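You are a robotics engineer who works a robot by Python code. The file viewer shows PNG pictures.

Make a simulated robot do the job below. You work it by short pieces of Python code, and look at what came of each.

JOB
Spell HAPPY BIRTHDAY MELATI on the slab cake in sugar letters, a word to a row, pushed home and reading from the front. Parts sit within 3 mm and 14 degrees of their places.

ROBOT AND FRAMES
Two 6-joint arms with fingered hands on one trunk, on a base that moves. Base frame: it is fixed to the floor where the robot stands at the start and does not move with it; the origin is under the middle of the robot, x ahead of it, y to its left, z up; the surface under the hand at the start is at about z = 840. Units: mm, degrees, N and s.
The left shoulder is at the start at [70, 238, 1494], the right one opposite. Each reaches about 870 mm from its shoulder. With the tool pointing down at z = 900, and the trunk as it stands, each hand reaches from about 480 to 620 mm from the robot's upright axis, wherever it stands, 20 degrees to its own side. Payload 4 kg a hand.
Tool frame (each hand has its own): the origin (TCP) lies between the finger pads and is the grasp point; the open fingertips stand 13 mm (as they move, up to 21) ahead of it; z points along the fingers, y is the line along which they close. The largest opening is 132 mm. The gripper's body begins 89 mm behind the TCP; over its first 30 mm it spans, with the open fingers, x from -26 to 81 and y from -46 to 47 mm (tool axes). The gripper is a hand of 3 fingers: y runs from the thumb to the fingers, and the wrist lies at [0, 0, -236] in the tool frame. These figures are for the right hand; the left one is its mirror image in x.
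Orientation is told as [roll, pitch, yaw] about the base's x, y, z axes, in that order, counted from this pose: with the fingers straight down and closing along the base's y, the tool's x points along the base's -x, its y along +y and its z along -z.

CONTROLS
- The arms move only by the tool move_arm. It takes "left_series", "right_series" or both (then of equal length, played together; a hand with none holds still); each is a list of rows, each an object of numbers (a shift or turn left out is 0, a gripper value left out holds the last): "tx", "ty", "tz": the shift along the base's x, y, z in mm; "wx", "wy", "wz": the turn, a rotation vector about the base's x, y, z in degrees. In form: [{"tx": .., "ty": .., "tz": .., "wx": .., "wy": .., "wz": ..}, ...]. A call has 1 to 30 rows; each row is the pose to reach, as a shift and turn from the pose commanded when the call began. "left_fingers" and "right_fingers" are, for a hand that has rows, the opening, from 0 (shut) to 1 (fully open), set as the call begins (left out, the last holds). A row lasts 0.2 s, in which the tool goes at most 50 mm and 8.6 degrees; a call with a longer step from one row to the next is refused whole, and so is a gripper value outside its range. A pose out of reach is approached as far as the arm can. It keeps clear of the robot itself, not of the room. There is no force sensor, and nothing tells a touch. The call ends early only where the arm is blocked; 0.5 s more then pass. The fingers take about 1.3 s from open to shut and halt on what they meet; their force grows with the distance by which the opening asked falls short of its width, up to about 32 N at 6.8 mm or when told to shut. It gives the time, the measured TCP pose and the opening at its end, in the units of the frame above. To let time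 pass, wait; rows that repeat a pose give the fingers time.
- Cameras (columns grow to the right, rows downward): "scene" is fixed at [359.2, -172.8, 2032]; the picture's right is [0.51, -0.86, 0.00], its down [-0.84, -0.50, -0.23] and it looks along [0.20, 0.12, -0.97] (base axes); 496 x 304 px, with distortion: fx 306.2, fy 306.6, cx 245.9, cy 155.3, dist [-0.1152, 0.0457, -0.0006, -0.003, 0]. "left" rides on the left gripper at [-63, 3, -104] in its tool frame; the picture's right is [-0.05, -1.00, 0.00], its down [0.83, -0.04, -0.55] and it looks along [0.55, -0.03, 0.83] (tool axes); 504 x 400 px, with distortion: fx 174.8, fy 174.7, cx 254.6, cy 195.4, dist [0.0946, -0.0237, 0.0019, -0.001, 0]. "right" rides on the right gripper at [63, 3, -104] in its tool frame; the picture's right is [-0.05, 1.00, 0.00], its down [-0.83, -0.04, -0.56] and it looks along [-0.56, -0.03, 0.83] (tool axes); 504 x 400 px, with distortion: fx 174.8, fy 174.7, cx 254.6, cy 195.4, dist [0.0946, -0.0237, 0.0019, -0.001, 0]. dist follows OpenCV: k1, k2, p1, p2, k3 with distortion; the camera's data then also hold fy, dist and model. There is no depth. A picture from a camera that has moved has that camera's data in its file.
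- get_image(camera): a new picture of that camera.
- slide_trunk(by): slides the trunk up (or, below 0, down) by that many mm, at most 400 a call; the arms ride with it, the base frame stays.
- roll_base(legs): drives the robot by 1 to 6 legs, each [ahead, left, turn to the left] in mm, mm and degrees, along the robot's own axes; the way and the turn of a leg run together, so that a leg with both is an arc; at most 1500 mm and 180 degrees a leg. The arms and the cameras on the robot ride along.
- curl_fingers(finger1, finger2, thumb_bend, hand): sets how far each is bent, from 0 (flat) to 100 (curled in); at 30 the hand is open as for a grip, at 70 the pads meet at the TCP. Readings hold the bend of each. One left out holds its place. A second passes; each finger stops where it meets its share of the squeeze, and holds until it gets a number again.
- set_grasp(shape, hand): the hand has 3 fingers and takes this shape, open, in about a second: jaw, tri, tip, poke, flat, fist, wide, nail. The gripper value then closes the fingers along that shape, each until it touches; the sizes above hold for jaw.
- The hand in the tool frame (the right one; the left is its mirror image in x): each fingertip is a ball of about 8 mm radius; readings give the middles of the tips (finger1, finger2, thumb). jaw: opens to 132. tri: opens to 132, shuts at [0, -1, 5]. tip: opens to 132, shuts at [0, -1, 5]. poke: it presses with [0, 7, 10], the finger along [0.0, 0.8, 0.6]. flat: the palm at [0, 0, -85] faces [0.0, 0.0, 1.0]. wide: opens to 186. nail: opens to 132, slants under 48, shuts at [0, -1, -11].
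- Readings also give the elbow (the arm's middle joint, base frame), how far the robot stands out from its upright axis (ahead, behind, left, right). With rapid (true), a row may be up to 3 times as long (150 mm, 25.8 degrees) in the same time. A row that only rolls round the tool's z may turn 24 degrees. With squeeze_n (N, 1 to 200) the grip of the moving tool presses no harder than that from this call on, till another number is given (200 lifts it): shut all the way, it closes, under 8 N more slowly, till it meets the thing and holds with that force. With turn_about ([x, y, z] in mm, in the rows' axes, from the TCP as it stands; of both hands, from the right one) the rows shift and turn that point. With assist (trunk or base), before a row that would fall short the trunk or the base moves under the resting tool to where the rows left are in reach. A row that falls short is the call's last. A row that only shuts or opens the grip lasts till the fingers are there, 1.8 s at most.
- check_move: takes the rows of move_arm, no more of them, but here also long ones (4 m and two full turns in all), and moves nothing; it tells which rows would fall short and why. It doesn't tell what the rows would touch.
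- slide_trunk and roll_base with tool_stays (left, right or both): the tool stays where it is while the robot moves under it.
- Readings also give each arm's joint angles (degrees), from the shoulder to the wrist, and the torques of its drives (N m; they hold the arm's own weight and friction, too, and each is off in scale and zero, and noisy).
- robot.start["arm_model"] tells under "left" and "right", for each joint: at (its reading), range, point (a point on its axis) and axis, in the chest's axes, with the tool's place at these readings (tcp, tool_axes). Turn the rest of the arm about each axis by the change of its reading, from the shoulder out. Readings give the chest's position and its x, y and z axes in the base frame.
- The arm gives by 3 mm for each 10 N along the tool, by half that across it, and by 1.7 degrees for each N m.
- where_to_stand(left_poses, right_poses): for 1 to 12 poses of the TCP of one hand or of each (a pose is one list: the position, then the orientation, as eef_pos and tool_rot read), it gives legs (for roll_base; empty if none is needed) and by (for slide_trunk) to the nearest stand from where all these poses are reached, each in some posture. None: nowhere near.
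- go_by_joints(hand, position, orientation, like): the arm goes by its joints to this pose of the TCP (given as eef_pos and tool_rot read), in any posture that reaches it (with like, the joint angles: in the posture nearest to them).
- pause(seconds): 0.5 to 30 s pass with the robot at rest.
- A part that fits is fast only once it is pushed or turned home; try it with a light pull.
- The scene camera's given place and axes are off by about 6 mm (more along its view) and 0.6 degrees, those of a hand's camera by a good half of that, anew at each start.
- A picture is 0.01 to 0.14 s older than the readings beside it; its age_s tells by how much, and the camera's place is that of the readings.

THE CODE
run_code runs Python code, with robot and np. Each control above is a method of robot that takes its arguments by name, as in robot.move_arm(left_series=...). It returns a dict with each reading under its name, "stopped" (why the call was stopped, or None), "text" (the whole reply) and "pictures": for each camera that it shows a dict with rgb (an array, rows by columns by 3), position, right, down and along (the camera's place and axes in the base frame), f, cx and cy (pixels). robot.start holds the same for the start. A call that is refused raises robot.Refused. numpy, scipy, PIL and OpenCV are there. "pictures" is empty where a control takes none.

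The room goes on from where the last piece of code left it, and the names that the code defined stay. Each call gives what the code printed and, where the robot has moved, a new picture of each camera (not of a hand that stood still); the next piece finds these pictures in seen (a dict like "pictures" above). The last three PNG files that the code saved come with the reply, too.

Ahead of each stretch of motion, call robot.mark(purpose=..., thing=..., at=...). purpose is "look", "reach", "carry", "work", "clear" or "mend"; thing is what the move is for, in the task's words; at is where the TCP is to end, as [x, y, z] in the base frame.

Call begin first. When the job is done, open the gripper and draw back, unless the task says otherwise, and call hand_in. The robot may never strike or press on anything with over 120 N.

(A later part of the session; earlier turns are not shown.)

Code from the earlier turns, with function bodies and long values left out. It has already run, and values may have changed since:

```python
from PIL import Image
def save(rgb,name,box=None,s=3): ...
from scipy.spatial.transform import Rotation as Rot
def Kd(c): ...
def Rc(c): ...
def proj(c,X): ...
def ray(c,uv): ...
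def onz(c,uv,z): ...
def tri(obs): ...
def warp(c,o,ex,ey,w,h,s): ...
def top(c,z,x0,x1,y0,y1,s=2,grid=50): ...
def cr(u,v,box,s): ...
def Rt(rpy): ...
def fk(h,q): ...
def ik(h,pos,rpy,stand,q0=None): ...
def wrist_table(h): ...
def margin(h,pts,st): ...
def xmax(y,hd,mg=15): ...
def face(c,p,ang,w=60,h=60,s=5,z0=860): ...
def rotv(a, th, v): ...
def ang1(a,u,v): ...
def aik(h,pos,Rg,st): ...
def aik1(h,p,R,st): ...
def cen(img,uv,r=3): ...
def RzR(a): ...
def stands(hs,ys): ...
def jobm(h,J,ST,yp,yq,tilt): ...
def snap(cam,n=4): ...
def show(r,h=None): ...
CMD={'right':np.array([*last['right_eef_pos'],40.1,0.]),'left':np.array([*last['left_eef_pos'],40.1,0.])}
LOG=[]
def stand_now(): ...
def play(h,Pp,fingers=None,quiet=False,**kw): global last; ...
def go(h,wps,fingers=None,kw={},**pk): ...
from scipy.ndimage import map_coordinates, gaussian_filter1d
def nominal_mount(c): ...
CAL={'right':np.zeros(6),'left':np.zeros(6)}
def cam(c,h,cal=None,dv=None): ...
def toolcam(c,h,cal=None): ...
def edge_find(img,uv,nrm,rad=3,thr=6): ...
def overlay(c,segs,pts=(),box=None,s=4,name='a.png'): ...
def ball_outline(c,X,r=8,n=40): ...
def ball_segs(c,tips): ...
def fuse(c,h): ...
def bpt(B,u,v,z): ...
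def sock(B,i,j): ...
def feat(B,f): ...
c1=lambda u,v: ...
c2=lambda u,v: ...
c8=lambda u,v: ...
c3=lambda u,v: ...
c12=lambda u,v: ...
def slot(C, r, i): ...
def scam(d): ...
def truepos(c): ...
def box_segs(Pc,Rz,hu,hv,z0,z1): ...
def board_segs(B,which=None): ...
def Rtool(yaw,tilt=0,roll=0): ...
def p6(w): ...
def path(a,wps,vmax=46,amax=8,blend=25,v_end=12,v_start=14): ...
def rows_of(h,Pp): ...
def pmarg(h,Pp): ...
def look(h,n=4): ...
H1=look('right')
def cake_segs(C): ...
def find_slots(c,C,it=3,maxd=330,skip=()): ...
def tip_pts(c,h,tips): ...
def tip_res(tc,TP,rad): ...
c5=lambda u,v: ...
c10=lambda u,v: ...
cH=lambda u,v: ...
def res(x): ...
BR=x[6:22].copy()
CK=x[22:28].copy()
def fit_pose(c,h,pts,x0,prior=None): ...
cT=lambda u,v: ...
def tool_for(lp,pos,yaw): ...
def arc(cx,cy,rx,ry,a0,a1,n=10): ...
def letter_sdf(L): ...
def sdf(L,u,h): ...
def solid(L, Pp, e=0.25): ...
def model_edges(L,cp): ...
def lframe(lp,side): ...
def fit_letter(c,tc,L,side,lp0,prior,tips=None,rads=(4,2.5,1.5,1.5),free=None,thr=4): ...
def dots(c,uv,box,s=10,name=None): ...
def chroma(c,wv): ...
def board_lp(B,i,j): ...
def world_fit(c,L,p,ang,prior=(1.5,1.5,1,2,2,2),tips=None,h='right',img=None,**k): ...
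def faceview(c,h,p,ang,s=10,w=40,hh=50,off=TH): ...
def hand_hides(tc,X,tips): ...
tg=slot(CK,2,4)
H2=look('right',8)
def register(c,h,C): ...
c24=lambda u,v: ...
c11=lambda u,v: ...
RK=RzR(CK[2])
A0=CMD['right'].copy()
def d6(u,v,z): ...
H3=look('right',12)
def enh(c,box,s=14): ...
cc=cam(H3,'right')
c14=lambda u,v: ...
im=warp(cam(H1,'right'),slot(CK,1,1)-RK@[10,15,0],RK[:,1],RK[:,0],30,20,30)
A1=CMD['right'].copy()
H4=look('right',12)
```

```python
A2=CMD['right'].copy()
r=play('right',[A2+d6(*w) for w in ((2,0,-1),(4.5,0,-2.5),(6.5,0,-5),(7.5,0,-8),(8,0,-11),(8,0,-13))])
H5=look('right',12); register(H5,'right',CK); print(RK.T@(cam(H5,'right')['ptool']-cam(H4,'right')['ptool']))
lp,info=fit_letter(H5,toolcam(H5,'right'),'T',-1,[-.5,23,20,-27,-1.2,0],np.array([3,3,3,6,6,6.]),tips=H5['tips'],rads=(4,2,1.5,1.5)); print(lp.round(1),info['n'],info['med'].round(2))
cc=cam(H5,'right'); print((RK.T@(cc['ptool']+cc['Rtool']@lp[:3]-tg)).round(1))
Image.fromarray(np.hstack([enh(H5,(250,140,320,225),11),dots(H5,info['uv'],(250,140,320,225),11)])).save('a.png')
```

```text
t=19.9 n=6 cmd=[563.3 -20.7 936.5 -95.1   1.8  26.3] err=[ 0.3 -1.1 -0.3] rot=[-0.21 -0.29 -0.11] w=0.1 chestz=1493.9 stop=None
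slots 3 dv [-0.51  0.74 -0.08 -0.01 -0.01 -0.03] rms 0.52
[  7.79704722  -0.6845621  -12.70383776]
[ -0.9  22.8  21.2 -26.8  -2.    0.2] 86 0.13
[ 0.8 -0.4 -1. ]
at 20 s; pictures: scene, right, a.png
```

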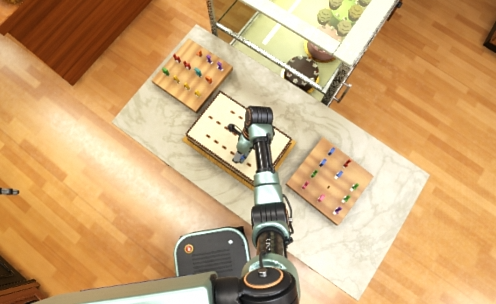

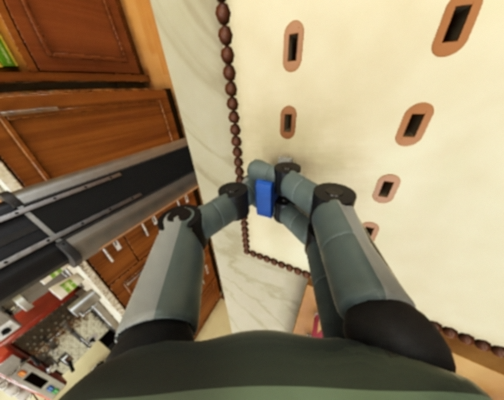

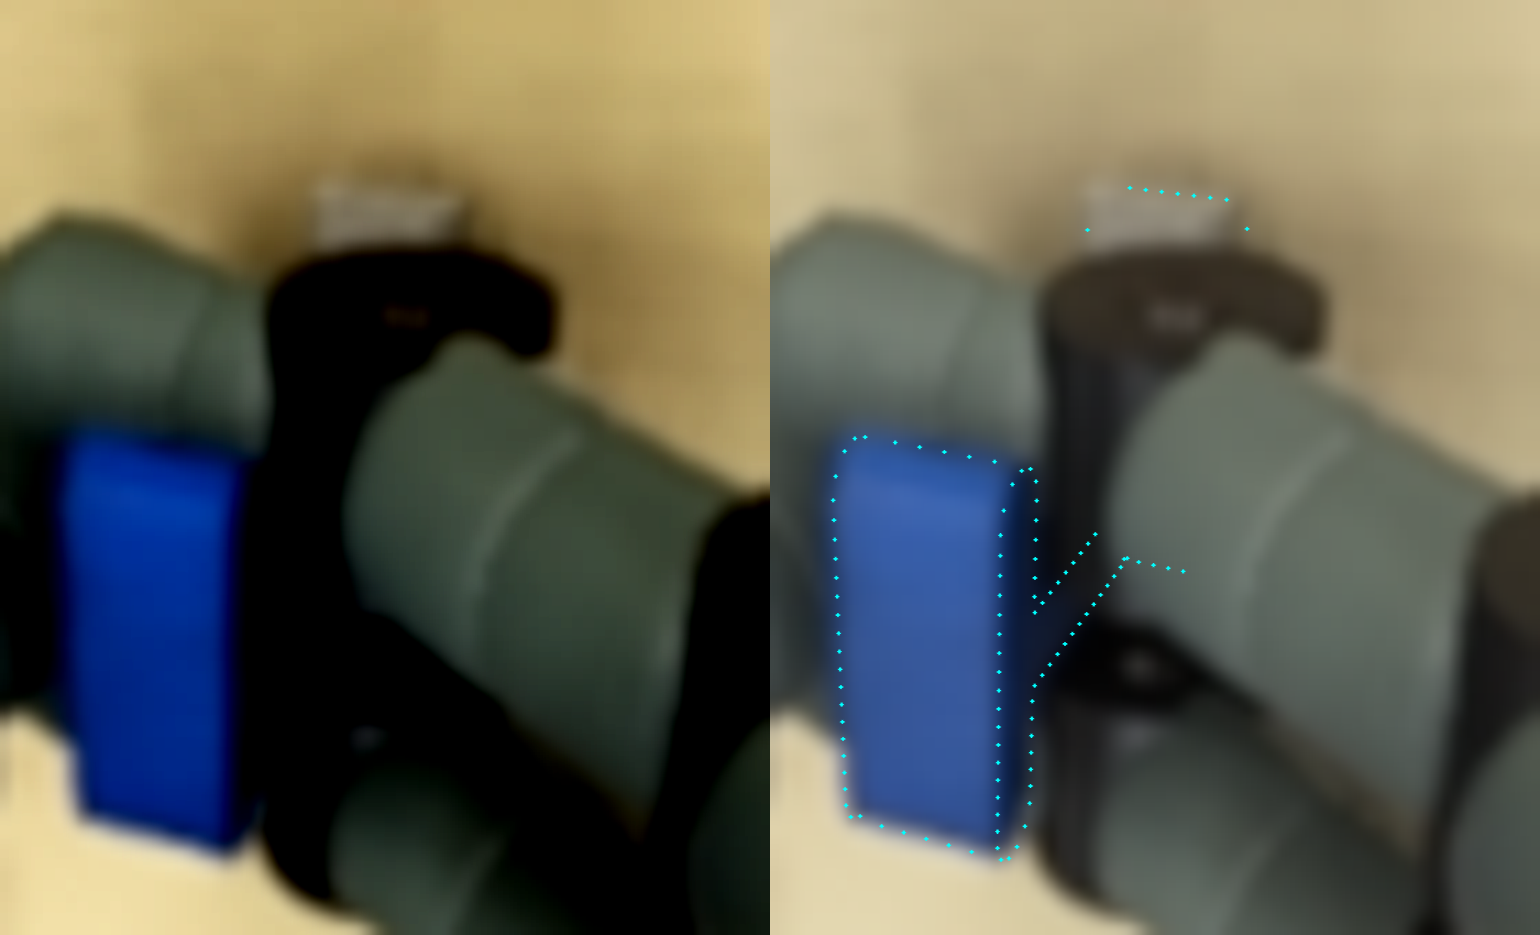

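```python
A3=CMD['right'].copy(); top_=np.r_[tg[0]-.3,tg[1]+1,972,CK[2]-90,0,0]
robot.mark(purpose='clear',thing='sugar letter T',at=top_[:3].round(0).tolist())
rows=[A3+d6(*w) for w in ((1,0,0),(3,0,2),(5,0,5),(6,0,12))]
b=A3+d6(7,0,20)+[0,0,0,0,0,-5]; rows+=[b+(top_-b)*t for t in (0,.33,.67,1)]
r=play('right',rows,fingers=.33)
H6=look('right',8); register(H6,'right',CK)
lp,info=world_fit(H6,'T',tg,CK[2]-90,prior=(1.5,1.5,3,3,3,3),tips=None,rads=(3,2,1.5)); print(lp.round(1),info['n'],info['med'].round(2),H6['tips'].tolist())
Image.fromarray(np.hstack([overlay(H6,[],box=(225,120,295,210),s=10,name=None),dots(H6,info['uv'],(225,120,295,210),10)])).save('a.png')
```

```text
t=22.1 n=8 cmd=[573.5 -21.2 972.  -94.9   0.    0. ] err=[ 0.5 -2.1  0.8] rot=[-0.09  0.11 -0.11] w=43.1 chestz=1494.1 stop=None
slots 7 dv [-0.34  0.54  0.12 -0.02 -0.01  0.11] rms 0.08
[ 0.8 -0.2  0.6 -0.   1.  -0. ] 145 0.18 [[12.3, 29.7, 5.8], [-11.8, 29.9, 5.5], [-0.2, -31.0, 3.7]]
at 22 s; pictures: scene, right, a.png
```

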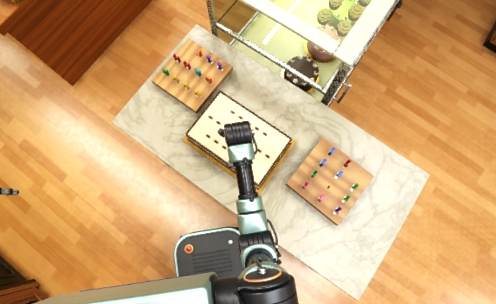

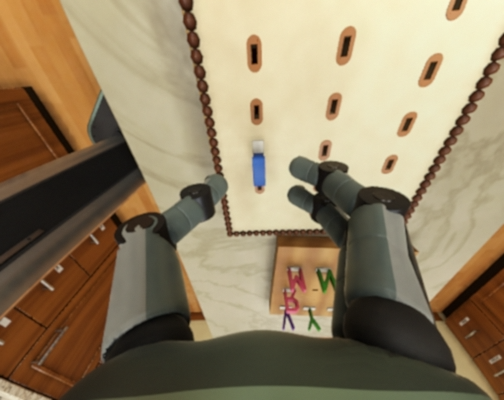

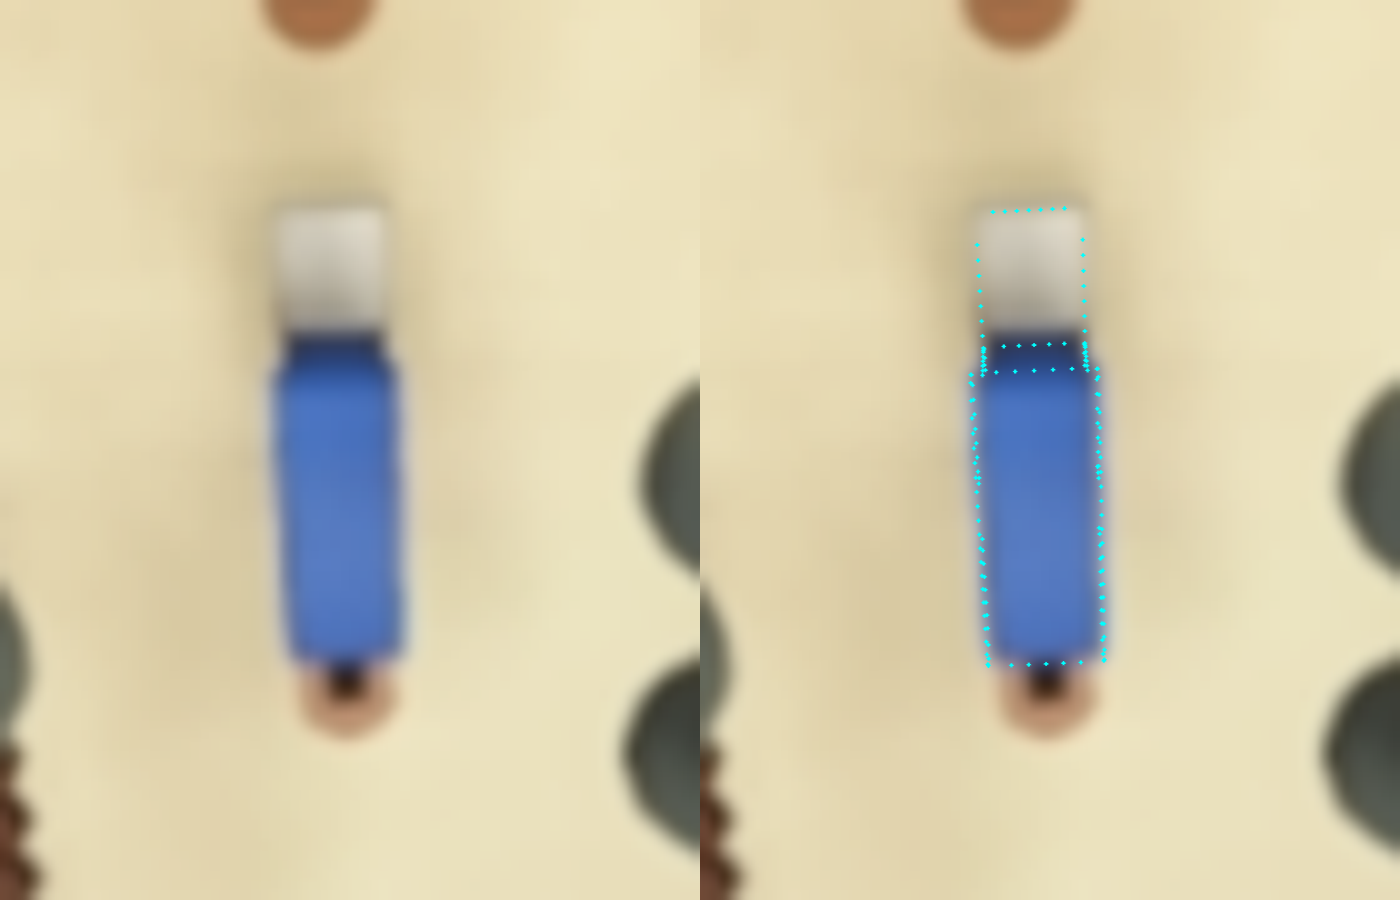

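```python
A=CMD['right'].copy()
robot.mark(purpose='work',thing='sugar letter T',at=[574,-22,962])
r=play('right',[A+[0,.5,z,0,0,0] for z in (0,0,-1,-4,-7,-9.5,-11)],fingers=0,squeeze_n=8)
H7=look('right',8); register(H7,'right',CK); cc=cam(H7,'right'); print(cc['ptool']-tg,H7['tips'].tolist(),r['right_joint torques'],LOG[-2][4]['right_joint torques'])
lp,info=world_fit(H7,'T',tg,CK[2]-90,prior=(1.5,1.5,3,3,3,3),tips=None,rads=(3,2,1.5)); print(lp.round(1),info['n'],info['med'].round(2))
Image.fromarray(np.hstack([overlay(H7,[],box=(225,120,295,210),s=10,name=None),dots(H7,info['uv'],(225,120,295,210),10)])).save('a.png')
```

```text
t=24.9 n=7 cmd=[573.5 -20.7 961.  -94.9   0.    0. ] err=[ 1.3 -0.3  4.3] rot=[ 0.    0.   -0.11] w=0.1 chestz=1494.2 stop=None
slots 8 dv [-0.55 -0.43  0.14 -0.06  0.03  0.13] rms 0.08
[ 0.20634586  1.11263009 56.94300248] [[12.7, 3.8, 5.1], [-12.3, 3.7, 4.1], [-0.3, -2.6, 2.9]] [6.74, 1.54, 0.34, 5.87, 0.17, 0.04, -0.37] [8.53, 2.55, 0.33, 8.11, 0.08, -0.02, -0.43]
[-0.2  0.1 -2.4 -0.5  1.3 -0.4] 96 0.34
at 25 s; pictures: scene, right, a.png
```

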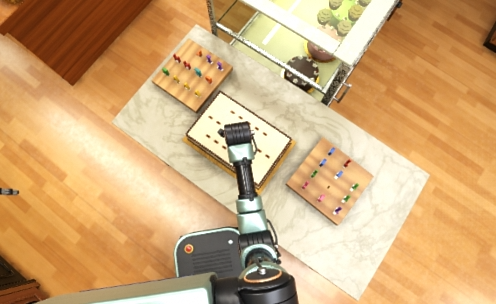

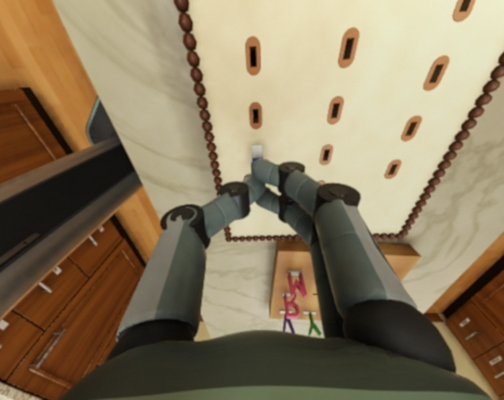

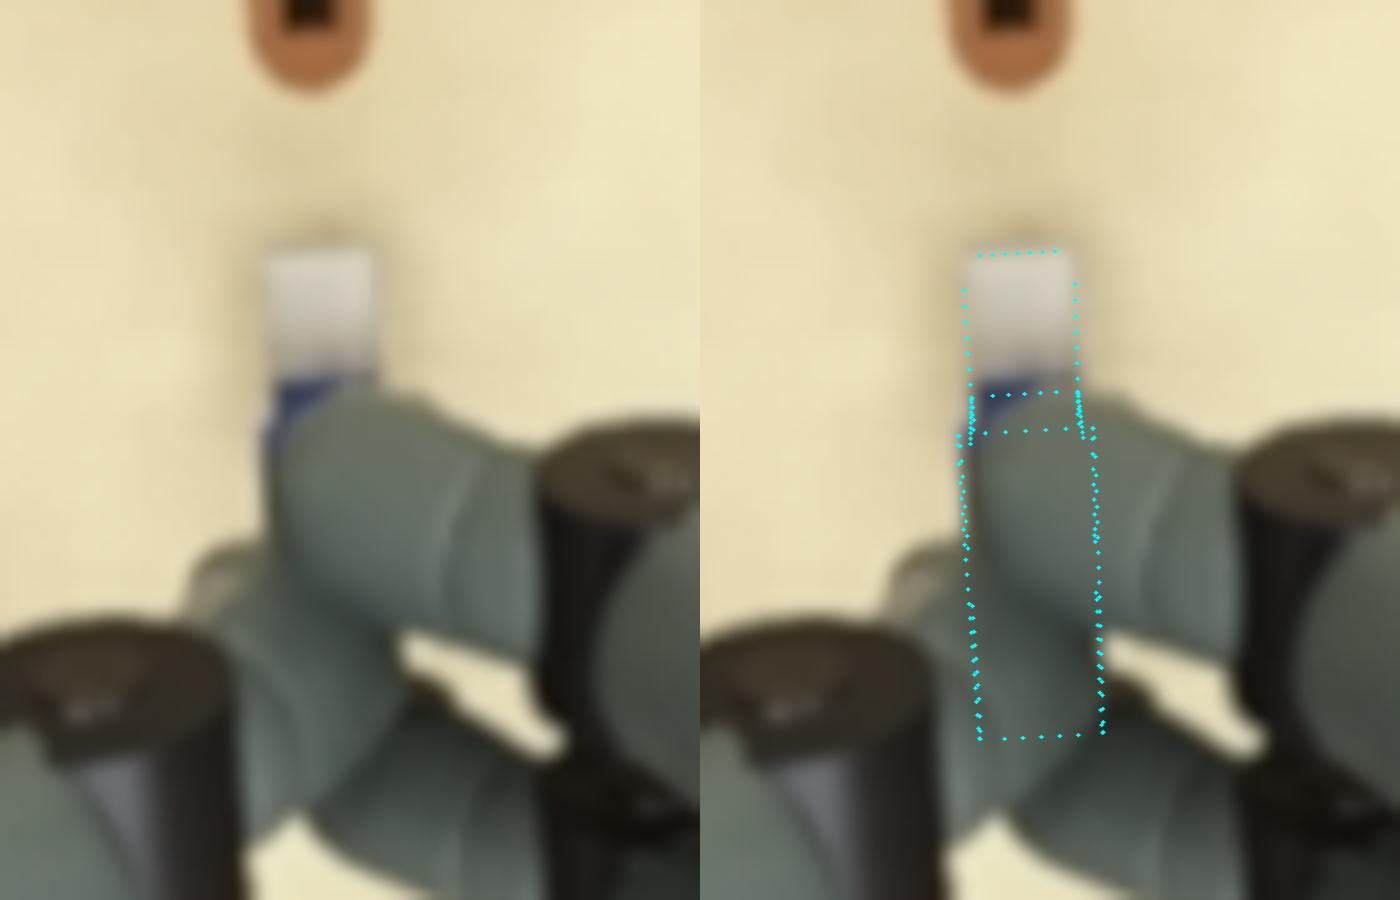

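```python
A=CMD['right'].copy()
r=play('right',[A+[0,0,z,0,0,0] for z in (-1.5,-3)])
H8=look('right',8); register(H8,'right',CK); cc=cam(H8,'right'); print(cc['ptool']-tg,H8['tips'].tolist(),r['right_joint torques'])
ims=[warp(cam(c,'right'),tg+RK@[12,50,0],-RK[:,0],-RK[:,1],24,55,14) for c in (H6,H7,H8)]
Image.fromarray(np.hstack(ims)).save('a.png')
for im in ims:
    p=im[:,130:200].astype(float).mean(1); g=np.abs(gaussian_filter1d(p[:,2]-p[:,0],4,order=1)); k=g[400:580].argmax()+400; k2=np.abs(gaussian_filter1d(p[:,0],4,order=1))[600:].argmax()+600; print(50-k/14,50-k2/14)
```

```text
t=25.6 n=2 cmd=[573.5 -20.7 958.  -94.9   0.    0. ] err=[ 1.  -0.7  6.1] rot=[ 0.09 -0.11 -0.11] w=0.1 chestz=1494.1 stop=None
slots 8 dv [-0.    0.24  0.91 -0.05 -0.02  0.1 ] rms 0.08
[ 0.94920599  1.31897315 56.80360368] [[11.9, 3.1, 5.9], [-12.3, 3.7, 4.1], [-0.3, -2.6, 2.9]] [5.5, 0.53, 0.31, 3.22, 0.14, 0.39, -0.39]
13.857142857142854 1.0
14.142857142857146 1.4285714285714306
14.57142857142857 1.2857142857142847
at 26 s; pictures: scene, a.png
```

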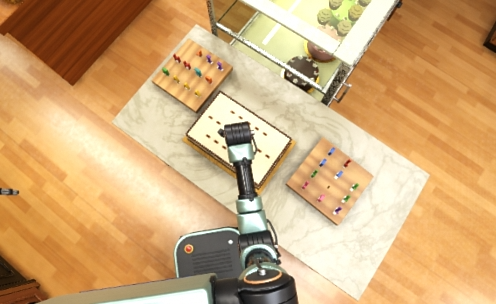

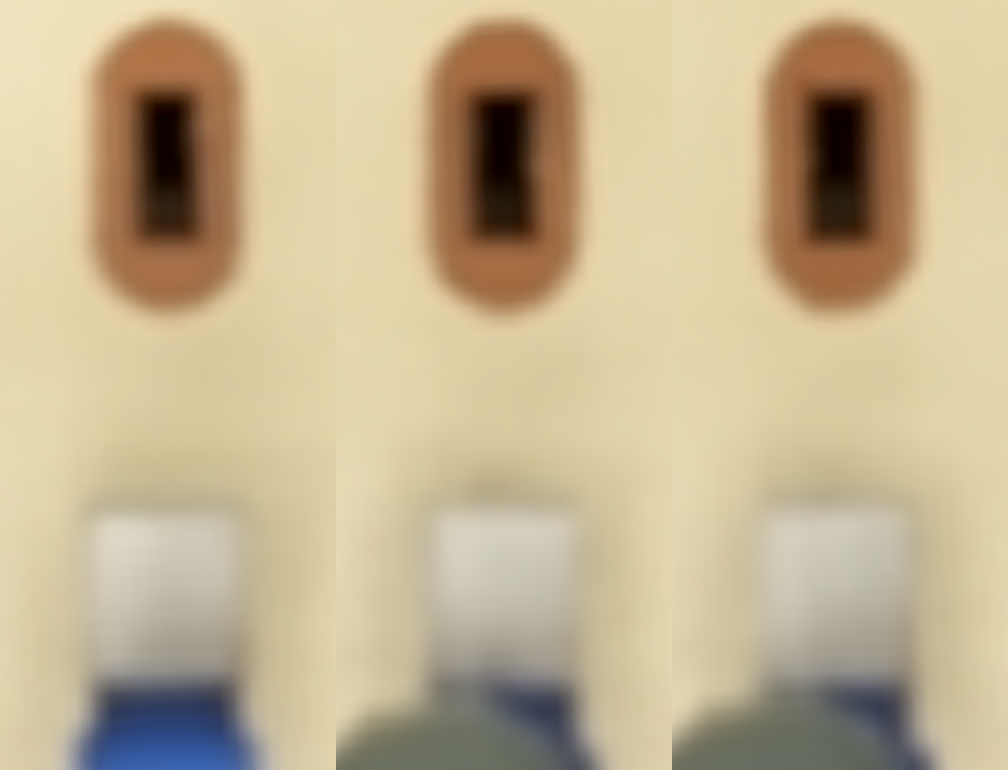

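```python
A=CMD['right'].copy()
pM=board_lp(BR,0,2); g=np.r_[pM+[0,0,27.5]-[-.8,-.2,1.3],BR[2]-.2,0,0]
robot.mark(purpose='reach',thing='sugar letter M',at=g[:3].round(0).tolist())
r=play('right',[A+[0,0,z,0,0,0] for z in (6,16)],quiet=True)
r=go('right',[[A[0]+3,A[1]-40,984,-85],[g[0]-4,g[1]+50,972,-16],[g[0],g[1],940,g[3]],g],fingers=.19,blend=[25,40,20])
def pre(h,L,p,side,yaw_l,box=(225,125,295,235),s=9):
    c=look(h,6); cc=cam(c,h); Rl=cc['Rtool'].T@Rt([0,0,yaw_l]); lp0=np.r_[cc['Rtool'].T@(p-cc['ptool']),Rot.from_matrix(Rl).as_rotvec(degrees=True)]
    lp,info=fit_letter(c,toolcam(c,h),L,side,lp0,np.array([1,1,.8,1,1,1.]),tips=c['tips'],rads=(2.5,1.5,1.5)); c['lp']=lp
    print('expected',lp0.round(1),'fit',lp.round(1),info['n'],info['med'].round(2),'err',(c['tcp']-c['cmd'][:3]).round(1))
    c['im']=dots(c,info['uv'],box,s); return c
GM=pre('right','M',pM,-1,BR[2]); Image.fromarray(GM['im']).save('a.png')
```

```text
t=30.9 n=16 cmd=[ 613.5 -279.8  894.1   -9.     0.     0. ] err=[ 0.1 -0.1  0.2] rot=[-0.15  0.33 -0.02] w=23.5 chestz=1494.0 stop=None
expected [ 0.5 -0.6 27.  -0.2 -0.3 -0.2] fit [-0.1  0.2 26.6 -0.9 -0.4  0.1] 191 0.22 err [-0.1  0.3  0.8]
at 31 s; pictures: scene, right, a.png
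```

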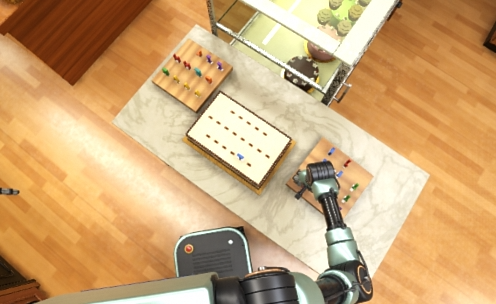

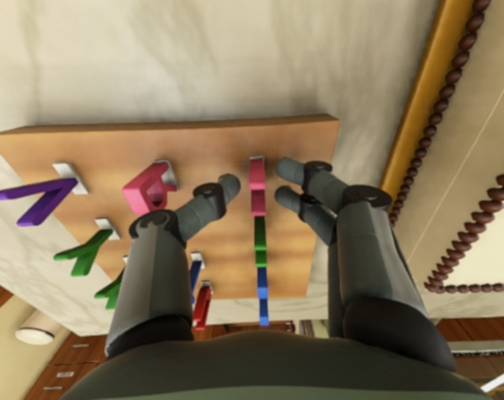

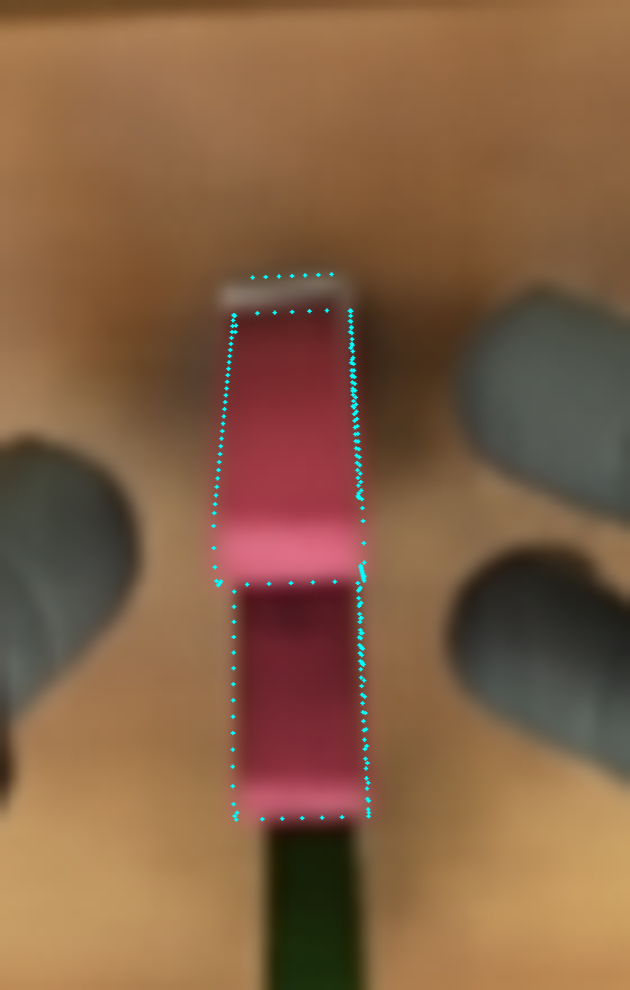

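```python
def inhand(h,L,side,lp0,prior=(1.5,2.5,1,4,2,3),box=(225,125,295,235),s=9,rads=(3,2,1.5,1.5),n=8):
    c=look(h,n); lp,info=fit_letter(c,toolcam(c,h),L,side,lp0,np.array(prior,float),tips=c['tips'],rads=rads); c['lp']=lp
    print('in hand',lp.round(1),info['n'],info['med'].round(2),'w',c['w'],'tips',c['tips'].tolist(),'err',(c['tcp']-c['cmd'][:3]).round(1))
    c['im']=dots(c,info['uv'],box,s); c['raw']=overlay(c,[],box=box,s=s,name=None); return c
r=play('right',[CMD['right']],fingers=0,squeeze_n=8)
GM2=inhand('right','M',-1,GM['lp']); Image.fromarray(np.hstack([GM2['raw'],GM2['im']])).save('a.png')
```

```text
t=32.4 n=1 cmd=[ 613.5 -279.8  894.1   -9.     0.     0. ] err=[ 0.8 -1.1  0.6] rot=[-0.15  0.33 -0.02] w=7.2 chestz=1494.0 stop=None
in hand [-0.2 -0.3 25.  -1.8 -0.6 -0.2] 166 0.26 w 7.2 tips [[12.3, 10.2, 4.3], [-12.1, 10.3, 4.7], [-0.1, -12.8, 3.8]] err [0.3 0.2 1.2]
at 32 s; pictures: scene, right, a.png
```

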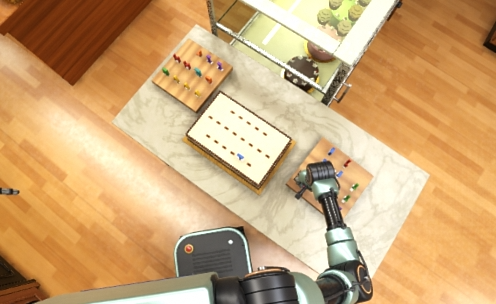

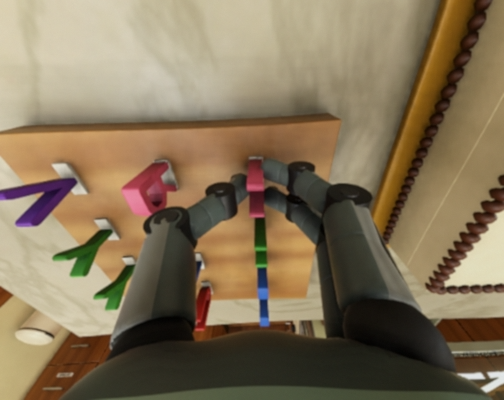

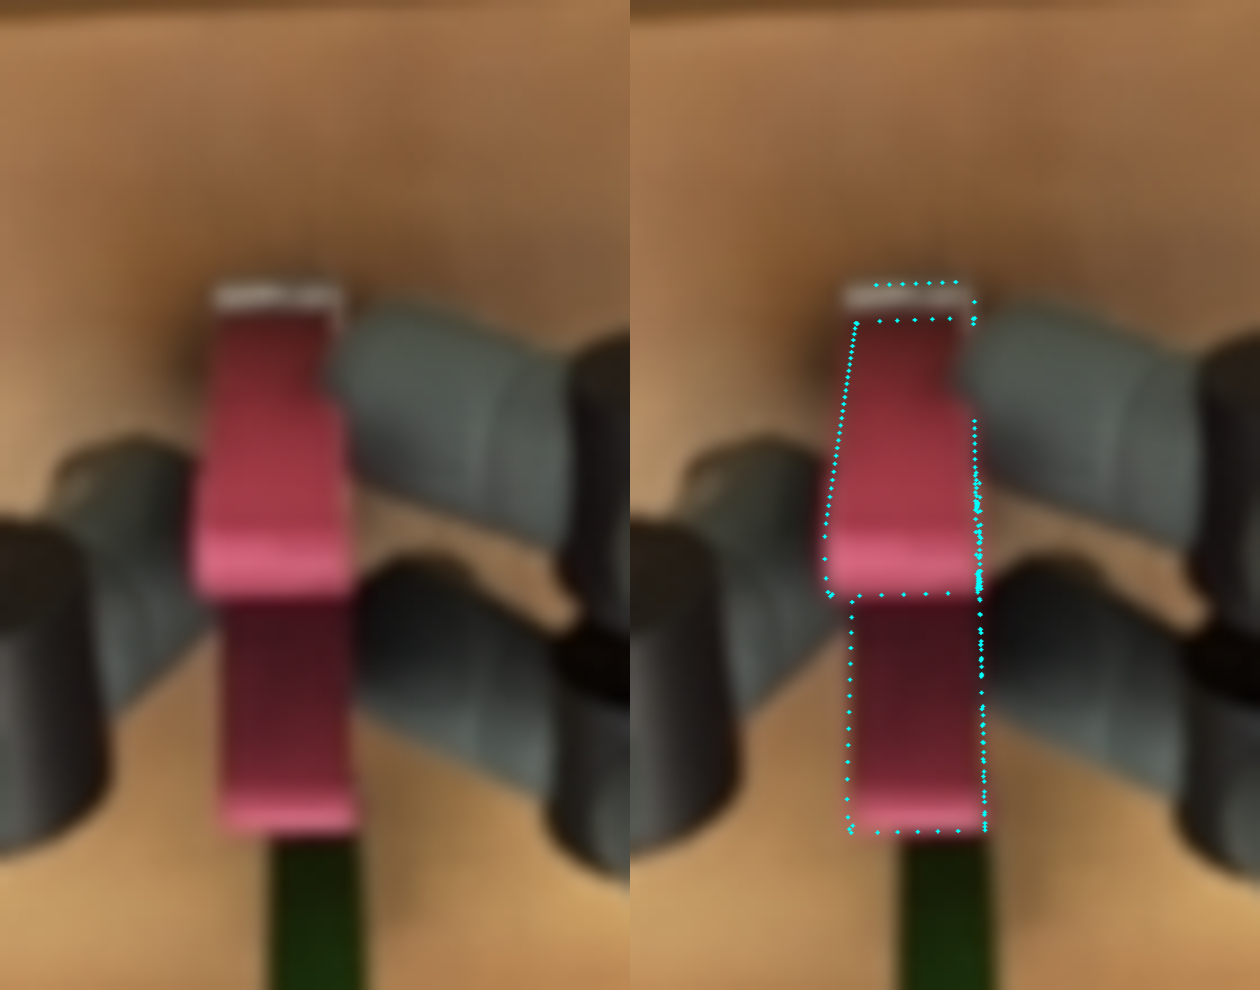

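```python
# the press on the T showed the camera's heights to be 1.5 mm low
CAL['right'][2]-=1.5; BR[3]+=1.5; CK[3]+=1.5
LT=18
_me=model_edges
def model_edges(L,cp):
    Pm,T=_me(L,cp); d=Pm-cp; d/=np.linalg.norm(d,axis=1,keepdims=True); keep=[]
    for i in range(len(Pm)):
        if not keep or np.min(np.linalg.norm(d[keep]-d[i],axis=1))>.008: keep.append(i)
    return Pm[keep],T[keep]
def carry(h,lp,key,yaw,off,zhi=None,via=None,hover=23,lift=26):
    A=CMD[h].copy(); tg=slot(CK,*key); p=tool_for(lp,tg+[0,0,hover],yaw); p[:3]-=off
    zhi=zhi or CK[3]+44+LT+7+(p[2]-tg[2]-hover)
    robot.mark(purpose='carry',thing=THING,at=(p[:3]-[0,0,hover]).round(0).tolist())
    d=p-A; n=np.linalg.norm(d[:2])
    w1=A+[0,0,lift+22,0,0,0]; w2=A+d*min(.3,70/n); w2[2]=zhi-12; w3=A+d*.55; w3[2]=zhi; w4=p-d*min(.1,6/n); w4[2]=zhi
    return go(h,[w1,w2,w3,w4,p] if via is None else [w1,*via,w4,p],blend=[22,30,30,22] if via is None else [22]+[30]*len(via)+[22],v_start=10,v_end=10)
def tipoff(c,h,lp,key,quiet=False):
    cc=cam(c,h); tg=slot(CK,*key); R=Rot.from_rotvec(lp[3:],degrees=True).as_matrix(); RK=RzR(CK[2])
    o=[RK.T@(cc['ptool']+cc['Rtool']@(lp[:3]+R@[0,0,z])-tg) for z in (-44,0,LT)]
    ex=RK.T@cc['Rtool']@R[:,0]; yw=(np.degrees(np.arctan2(ex[1],ex[0]))%180)-90
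    if not quiet: print('top',o[0].round(1),'foot',o[1].round(1),'tip',o[2].round(1),'yaw',round(yw,1))
    return o,yw
THING='sugar letter M'; key=(2,0)
r=carry('right',np.array([-.2,-.8,24.5,-.8,0,0]),key,CK[2]-90,[1,-1.8,1.2])
HM=inhand('right','M',-1,[-.2,-.8,24,-1,0,0]); register(HM,'right',CK); tipoff(HM,'right',HM['lp'],key)
Image.fromarray(np.hstack([HM['raw'],HM['im']])).save('a.png')
```

```text
t=36.9 n=18 cmd=[586.9 131.5 956.7 -94.9   0.    0.8] err=[-0.   1.5  1.2] rot=[ 0.   -0.    0.19] w=6.6 chestz=1493.8 stop=None
in hand [ 1.6 -1.5 24.2  1.9  2.  -0.1] 77 0.24 w 6.6 tips [[12.3, 10.2, 4.3], [-12.1, 10.3, 4.7], [-0.2, -12.1, 4.6]] err [0.1 1.5 1.1]
slots 4 dv [-0.2  -0.05 -0.55  0.01 -0.02 -0.01] rms 0.11
top [-0.1  3.4 66.5] foot [-2.1  4.9 22.6] tip [-3.   5.6  4.6] yaw 0.2
at 37 s; pictures: scene, right, a.png
```

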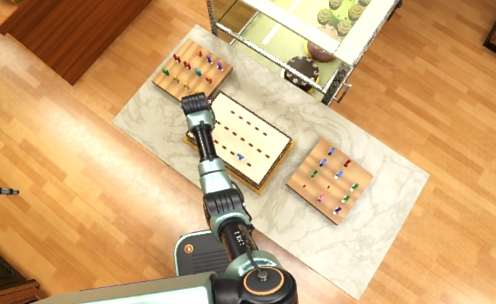

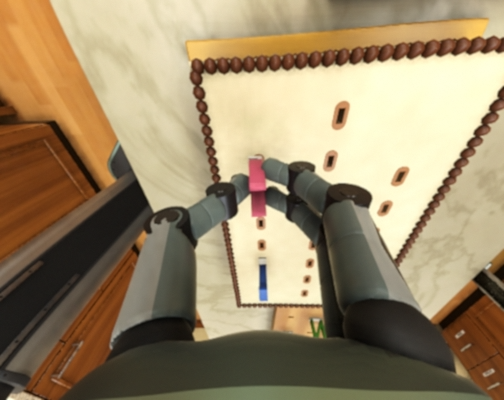

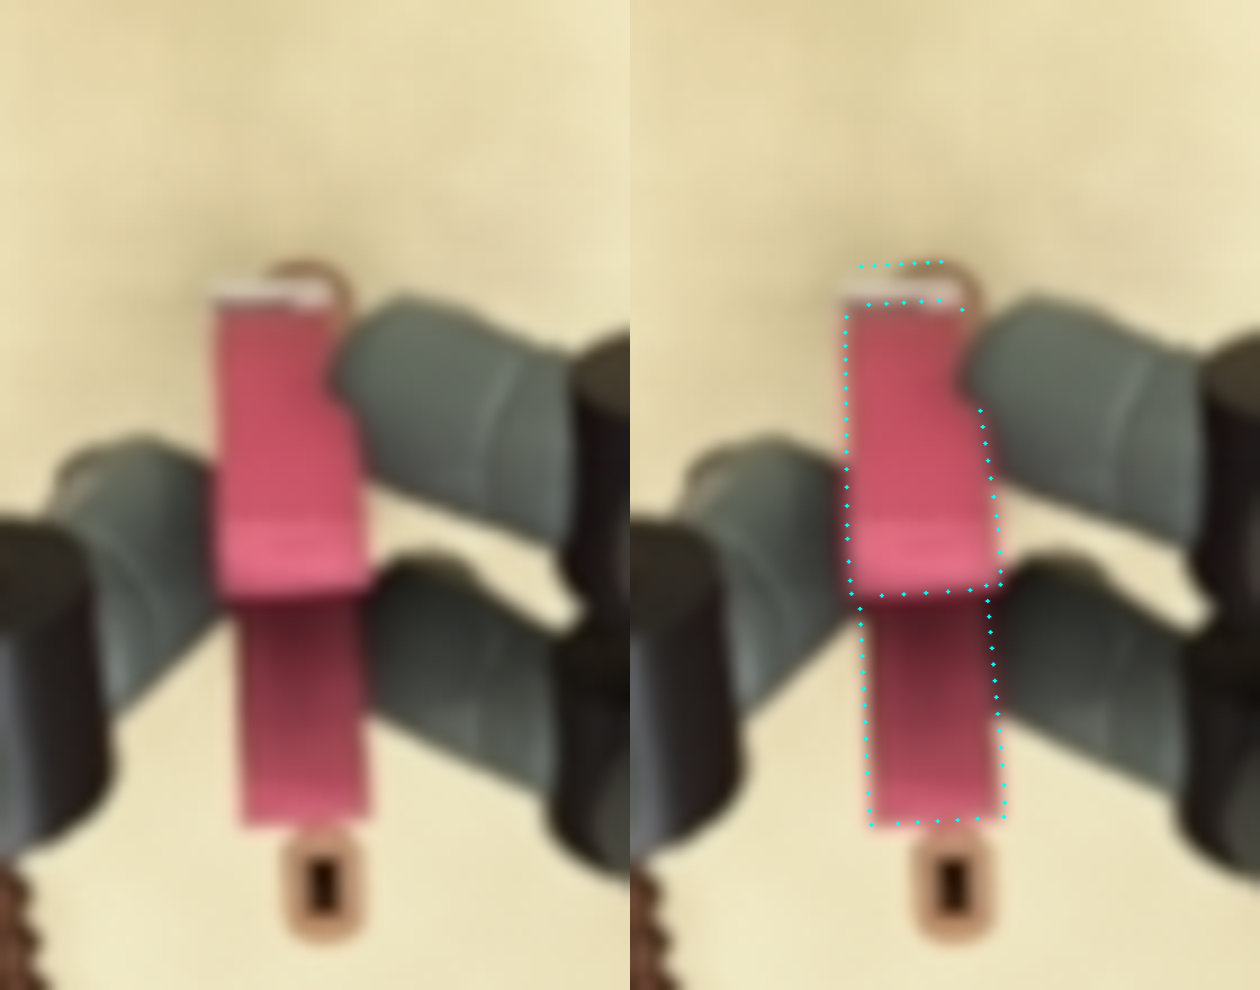

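```python
PRI=(.5,2.5,.7,4,.7,3)
def refit(c,h,L,side,lp0,prior=PRI,rads=(2.5,1.5,1.2,1.2),box=(225,125,295,235),s=9):
    lp,info=fit_letter(c,toolcam(c,h),L,side,lp0,np.array(prior,float),tips=c['tips'],rads=rads); c['lp']=lp; c['im']=dots(c,info['uv'],box,s); print('refit',lp.round(1),info['n'],info['med'].round(2)); return lp
def aim(c,h,lp,key,hover,yaw):
    "command that stands the letter upright with its foot hover mm over the slot, given this view's tracking error"
    cc=cam(c,h); p=tool_for(lp,slot(CK,*key)+[0,0,hover],yaw); p[:3]-=cc['ptool']-c['cmd'][:3]
    dR=cc['Rtool']@Rtool(*c['cmd'][3:]).T; R=dR.T@Rtool(*p[3:]); e=Rot.from_matrix(Rt([0,0,p[3]]).T@R).as_euler('ZYX',degrees=True)
    p[3:]=p[3]-e[0],e[1],e[2]; return p
lp=refit(HM,'right','M',-1,[0,-1.5,24,2,-.3,0],rads=(1.5,1.2,1.2)); tipoff(HM,'right',lp,key)
p=aim(HM,'right',lp,key,20.5,CK[2]-90); A=CMD['right'].copy(); print((p-A).round(1))
r=play('right',[A+(p-A)*t for t in (.45,.85,1)])
HM2=inhand('right','M',-1,lp,prior=PRI,rads=(1.5,1.2,1.2)); register(HM2,'right',CK); tipoff(HM2,'right',HM2['lp'],key)
Image.fromarray(np.hstack([HM2['raw'],HM2['im']])).save('a.png')
```

```text
refit [-0.1 -1.7 24.4  2.1 -0.  -0. ] 70 0.2
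top [-0.1  3.2 66.4] foot [-2.3  3.2 22.4] tip [-3.2  3.2  4.4] yaw 0.2
[ 0.8 -3.3 -1.8 -0.2  0.  -2.9]
t=37.7 n=3 cmd=[587.8 128.2 954.9 -95.1   0.   -2.1] err=[-1.1 -1.3  0.6] rot=[-0.11  0.08 -0.12] w=6.6 chestz=1493.7 stop=None
in hand [-0.  -1.8 24.6  2.2  0.3 -0.1] 68 0.16 w 6.6 tips [[12.3, 10.2, 4.3], [-12.1, 10.3, 4.7], [-0.2, -12.1, 4.6]] err [-0.5 -1.   1.7]
slots 4 dv [ 0.75  1.01 -0.51  0.03 -0.04  0.04] rms 0.12
top [ 0.6 -1.5 65. ] foot [ 0.5 -1.3 21. ] tip [ 0.4 -1.2  3. ] yaw -0.2
at 38 s; pictures: scene, right, a.png
```

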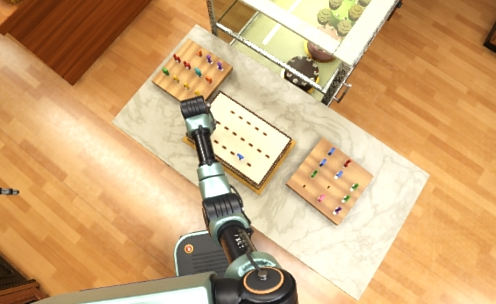

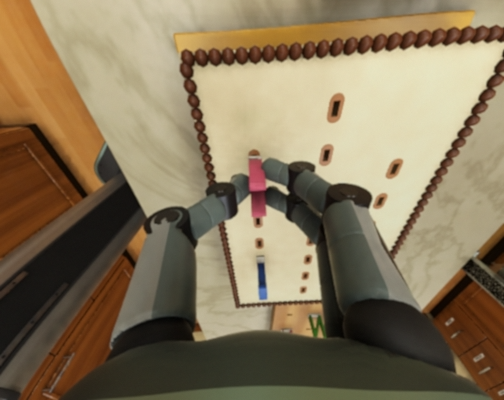

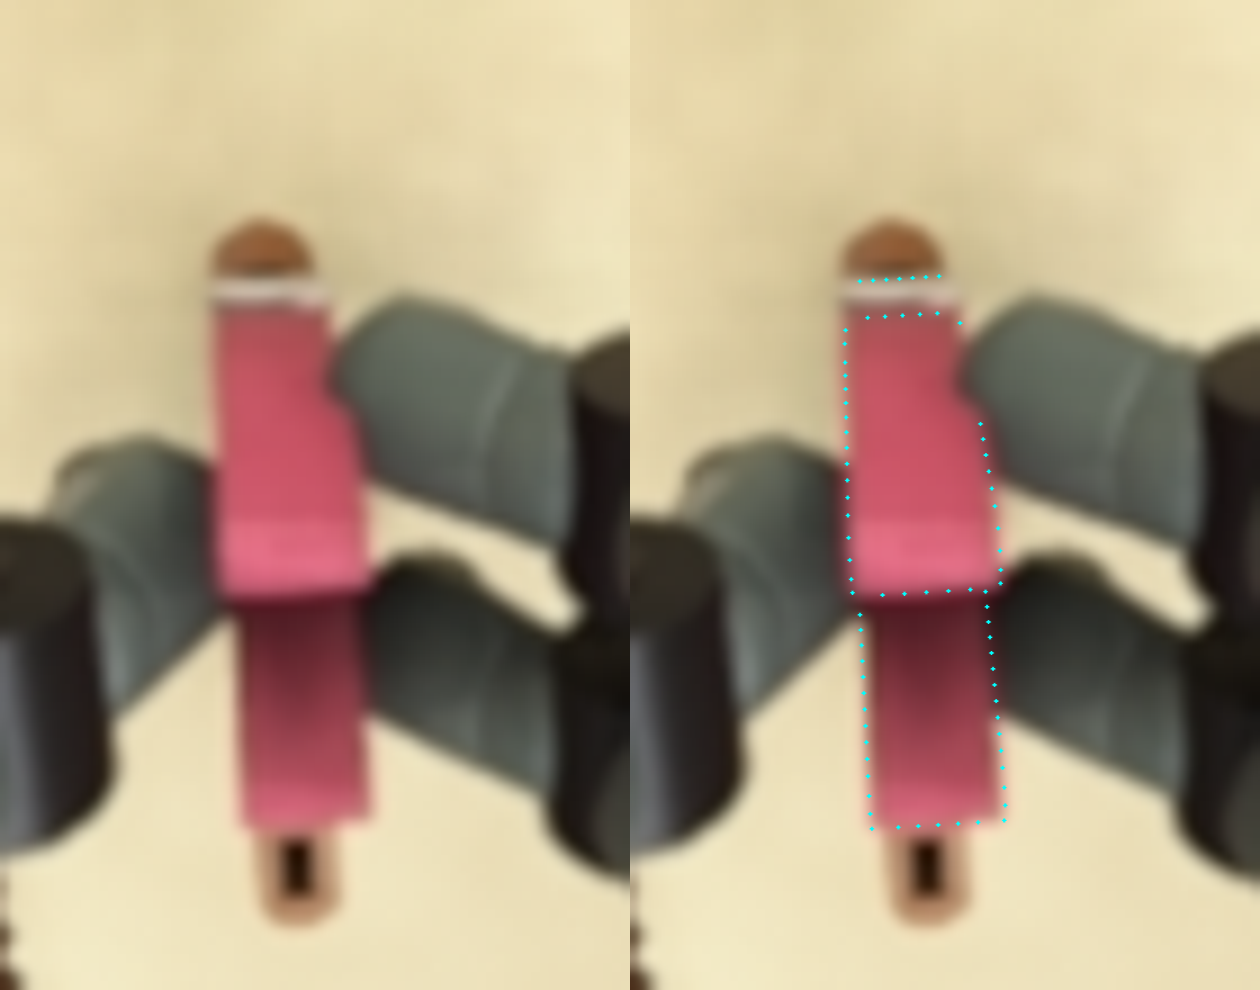

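```python
A=CMD['right'].copy()
r=play('right',[A+d6(*w) for w in ((-.3,.9,-.5),(-.3,.9,-2),(-.3,.9,-4),(-.3,.9,-6),(-.3,.9,-8))])
HM3=inhand('right','M',-1,HM2['lp'],prior=PRI,rads=(2,1.2,1.2)); register(HM3,'right',CK); tipoff(HM3,'right',HM3['lp'],key); print(r['right_joint torques'],LOG[-2][4]['right_joint torques'])
Image.fromarray(np.hstack([HM3['raw'],HM3['im']])).save('a.png')
```

```text
t=39.0 n=5 cmd=[587.5 129.1 946.9 -95.1   0.   -2.1] err=[-0.7 -0.4  1.3] rot=[ 0.08 -0.04 -0.12] w=6.6 chestz=1493.8 stop=None
in hand [-0.2 -1.9 24.7  2.3  0.2 -0. ] 71 0.16 w 6.6 tips [[12.3, 10.2, 4.3], [-12.1, 10.3, 4.7], [-0.2, -12.1, 4.6]] err [-0.1  0.2  1.3]
slots 4 dv [-0.02  0.17 -0.31 -0.05 -0.01  0.03] rms 0.16
top [-0.1 -0.4 56.7] foot [-0.3 -0.2 12.7] tip [-0.3 -0.1 -5.3] yaw -0.3
[11.9, -1.41, 0.24, 8.45, 0.07, 0.05, -0.35] [11.91, -2.19, 0.27, 8.28, 0.02, 0.12, -0.34]
at 39 s; pictures: scene, right, a.png
```

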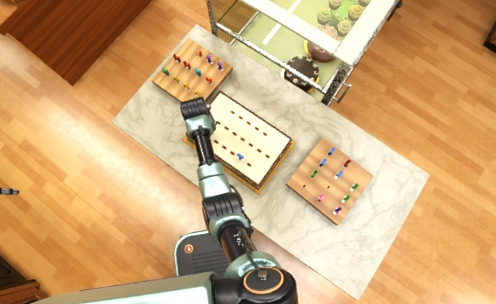

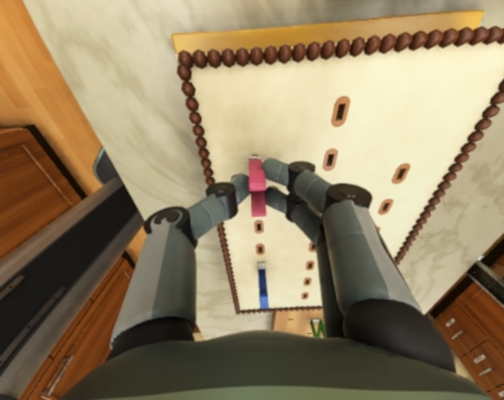

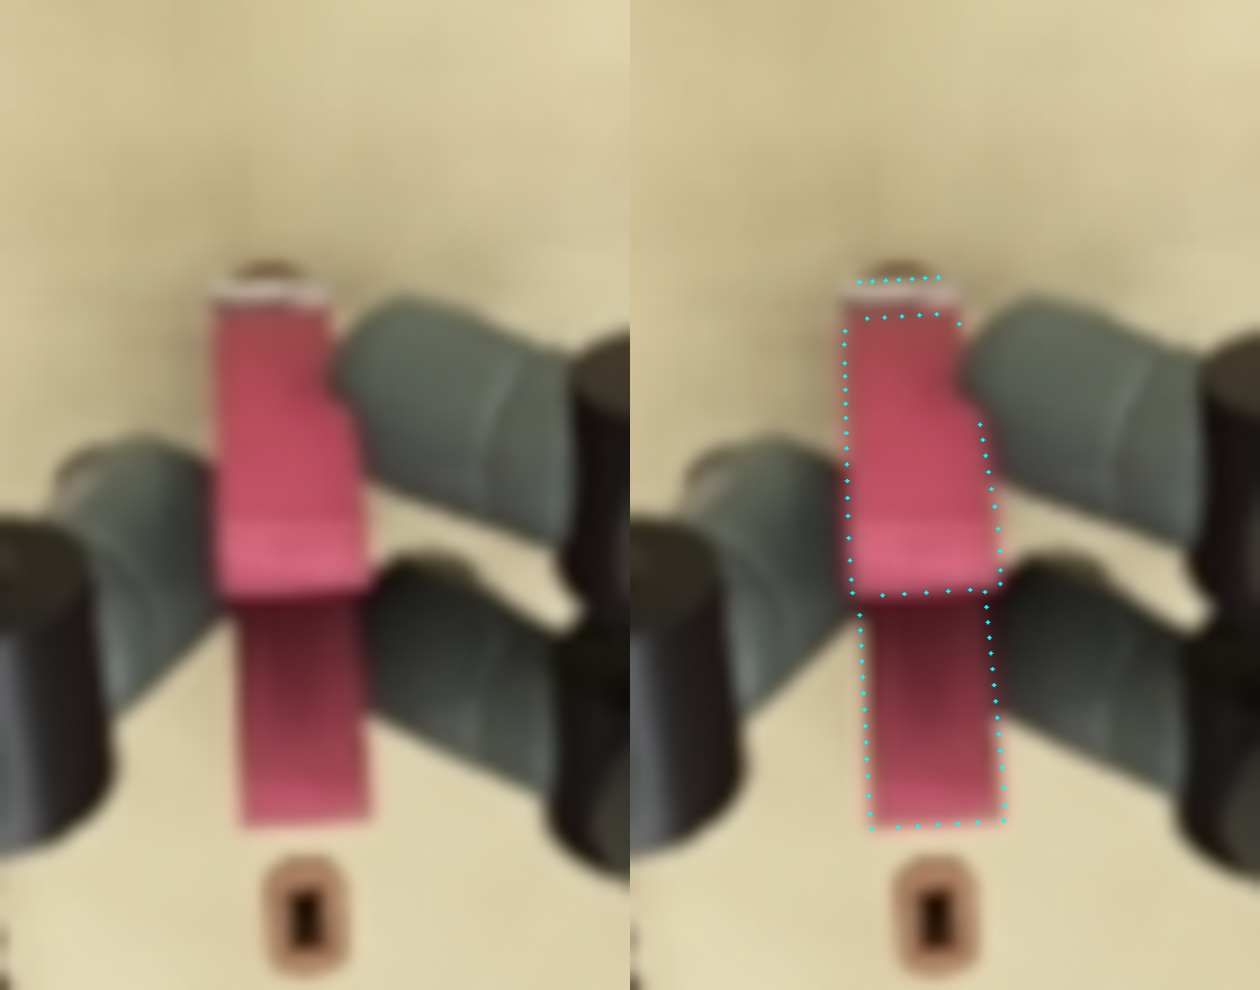

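```python
A=CMD['right'].copy(); robot.mark(purpose='work',thing=THING,at=(A[:3]-[0,0,16]).round(0).tolist())
r=play('right',[A+d6(0,0,z) for z in (-4,-8,-11.5,-14,-16)])
HM4=inhand('right','M',-1,HM3['lp'],prior=(.5,2.5,2,4,.7,3),rads=(3,1.5,1.2)); register(HM4,'right',CK); tipoff(HM4,'right',HM4['lp'],key); print(r['right_joint torques'])
Image.fromarray(np.hstack([HM4['raw'],HM4['im']])).save('a.png')
```

```text
t=40.3 n=5 cmd=[587.5 129.1 930.9 -95.1   0.   -2.1] err=[0.8 0.  1.9] rot=[ 0.18 -0.04 -0.12] w=6.6 chestz=1495.2 stop=None
in hand [-0.1 -1.8 23.5  2.1  0.3  0.1] 69 0.18 w 6.6 tips [[12.3, 10.2, 4.3], [-12.1, 10.3, 4.7], [-0.2, -12.1, 4.6]] err [0.8 0.3 2.6]
slots 6 dv [ 0.15  0.46  0.49 -0.16 -0.02  0.02] rms 0.14
top [ 0.8  0.2 43.9] foot [ 0.8  0.4 -0.1] tip [  0.8   0.5 -18.1] yaw -0.4
[11.17, -1.41, 0.03, 6.55, 0.17, 0.38, -0.32]
at 40 s; pictures: scene, right, a.png
```

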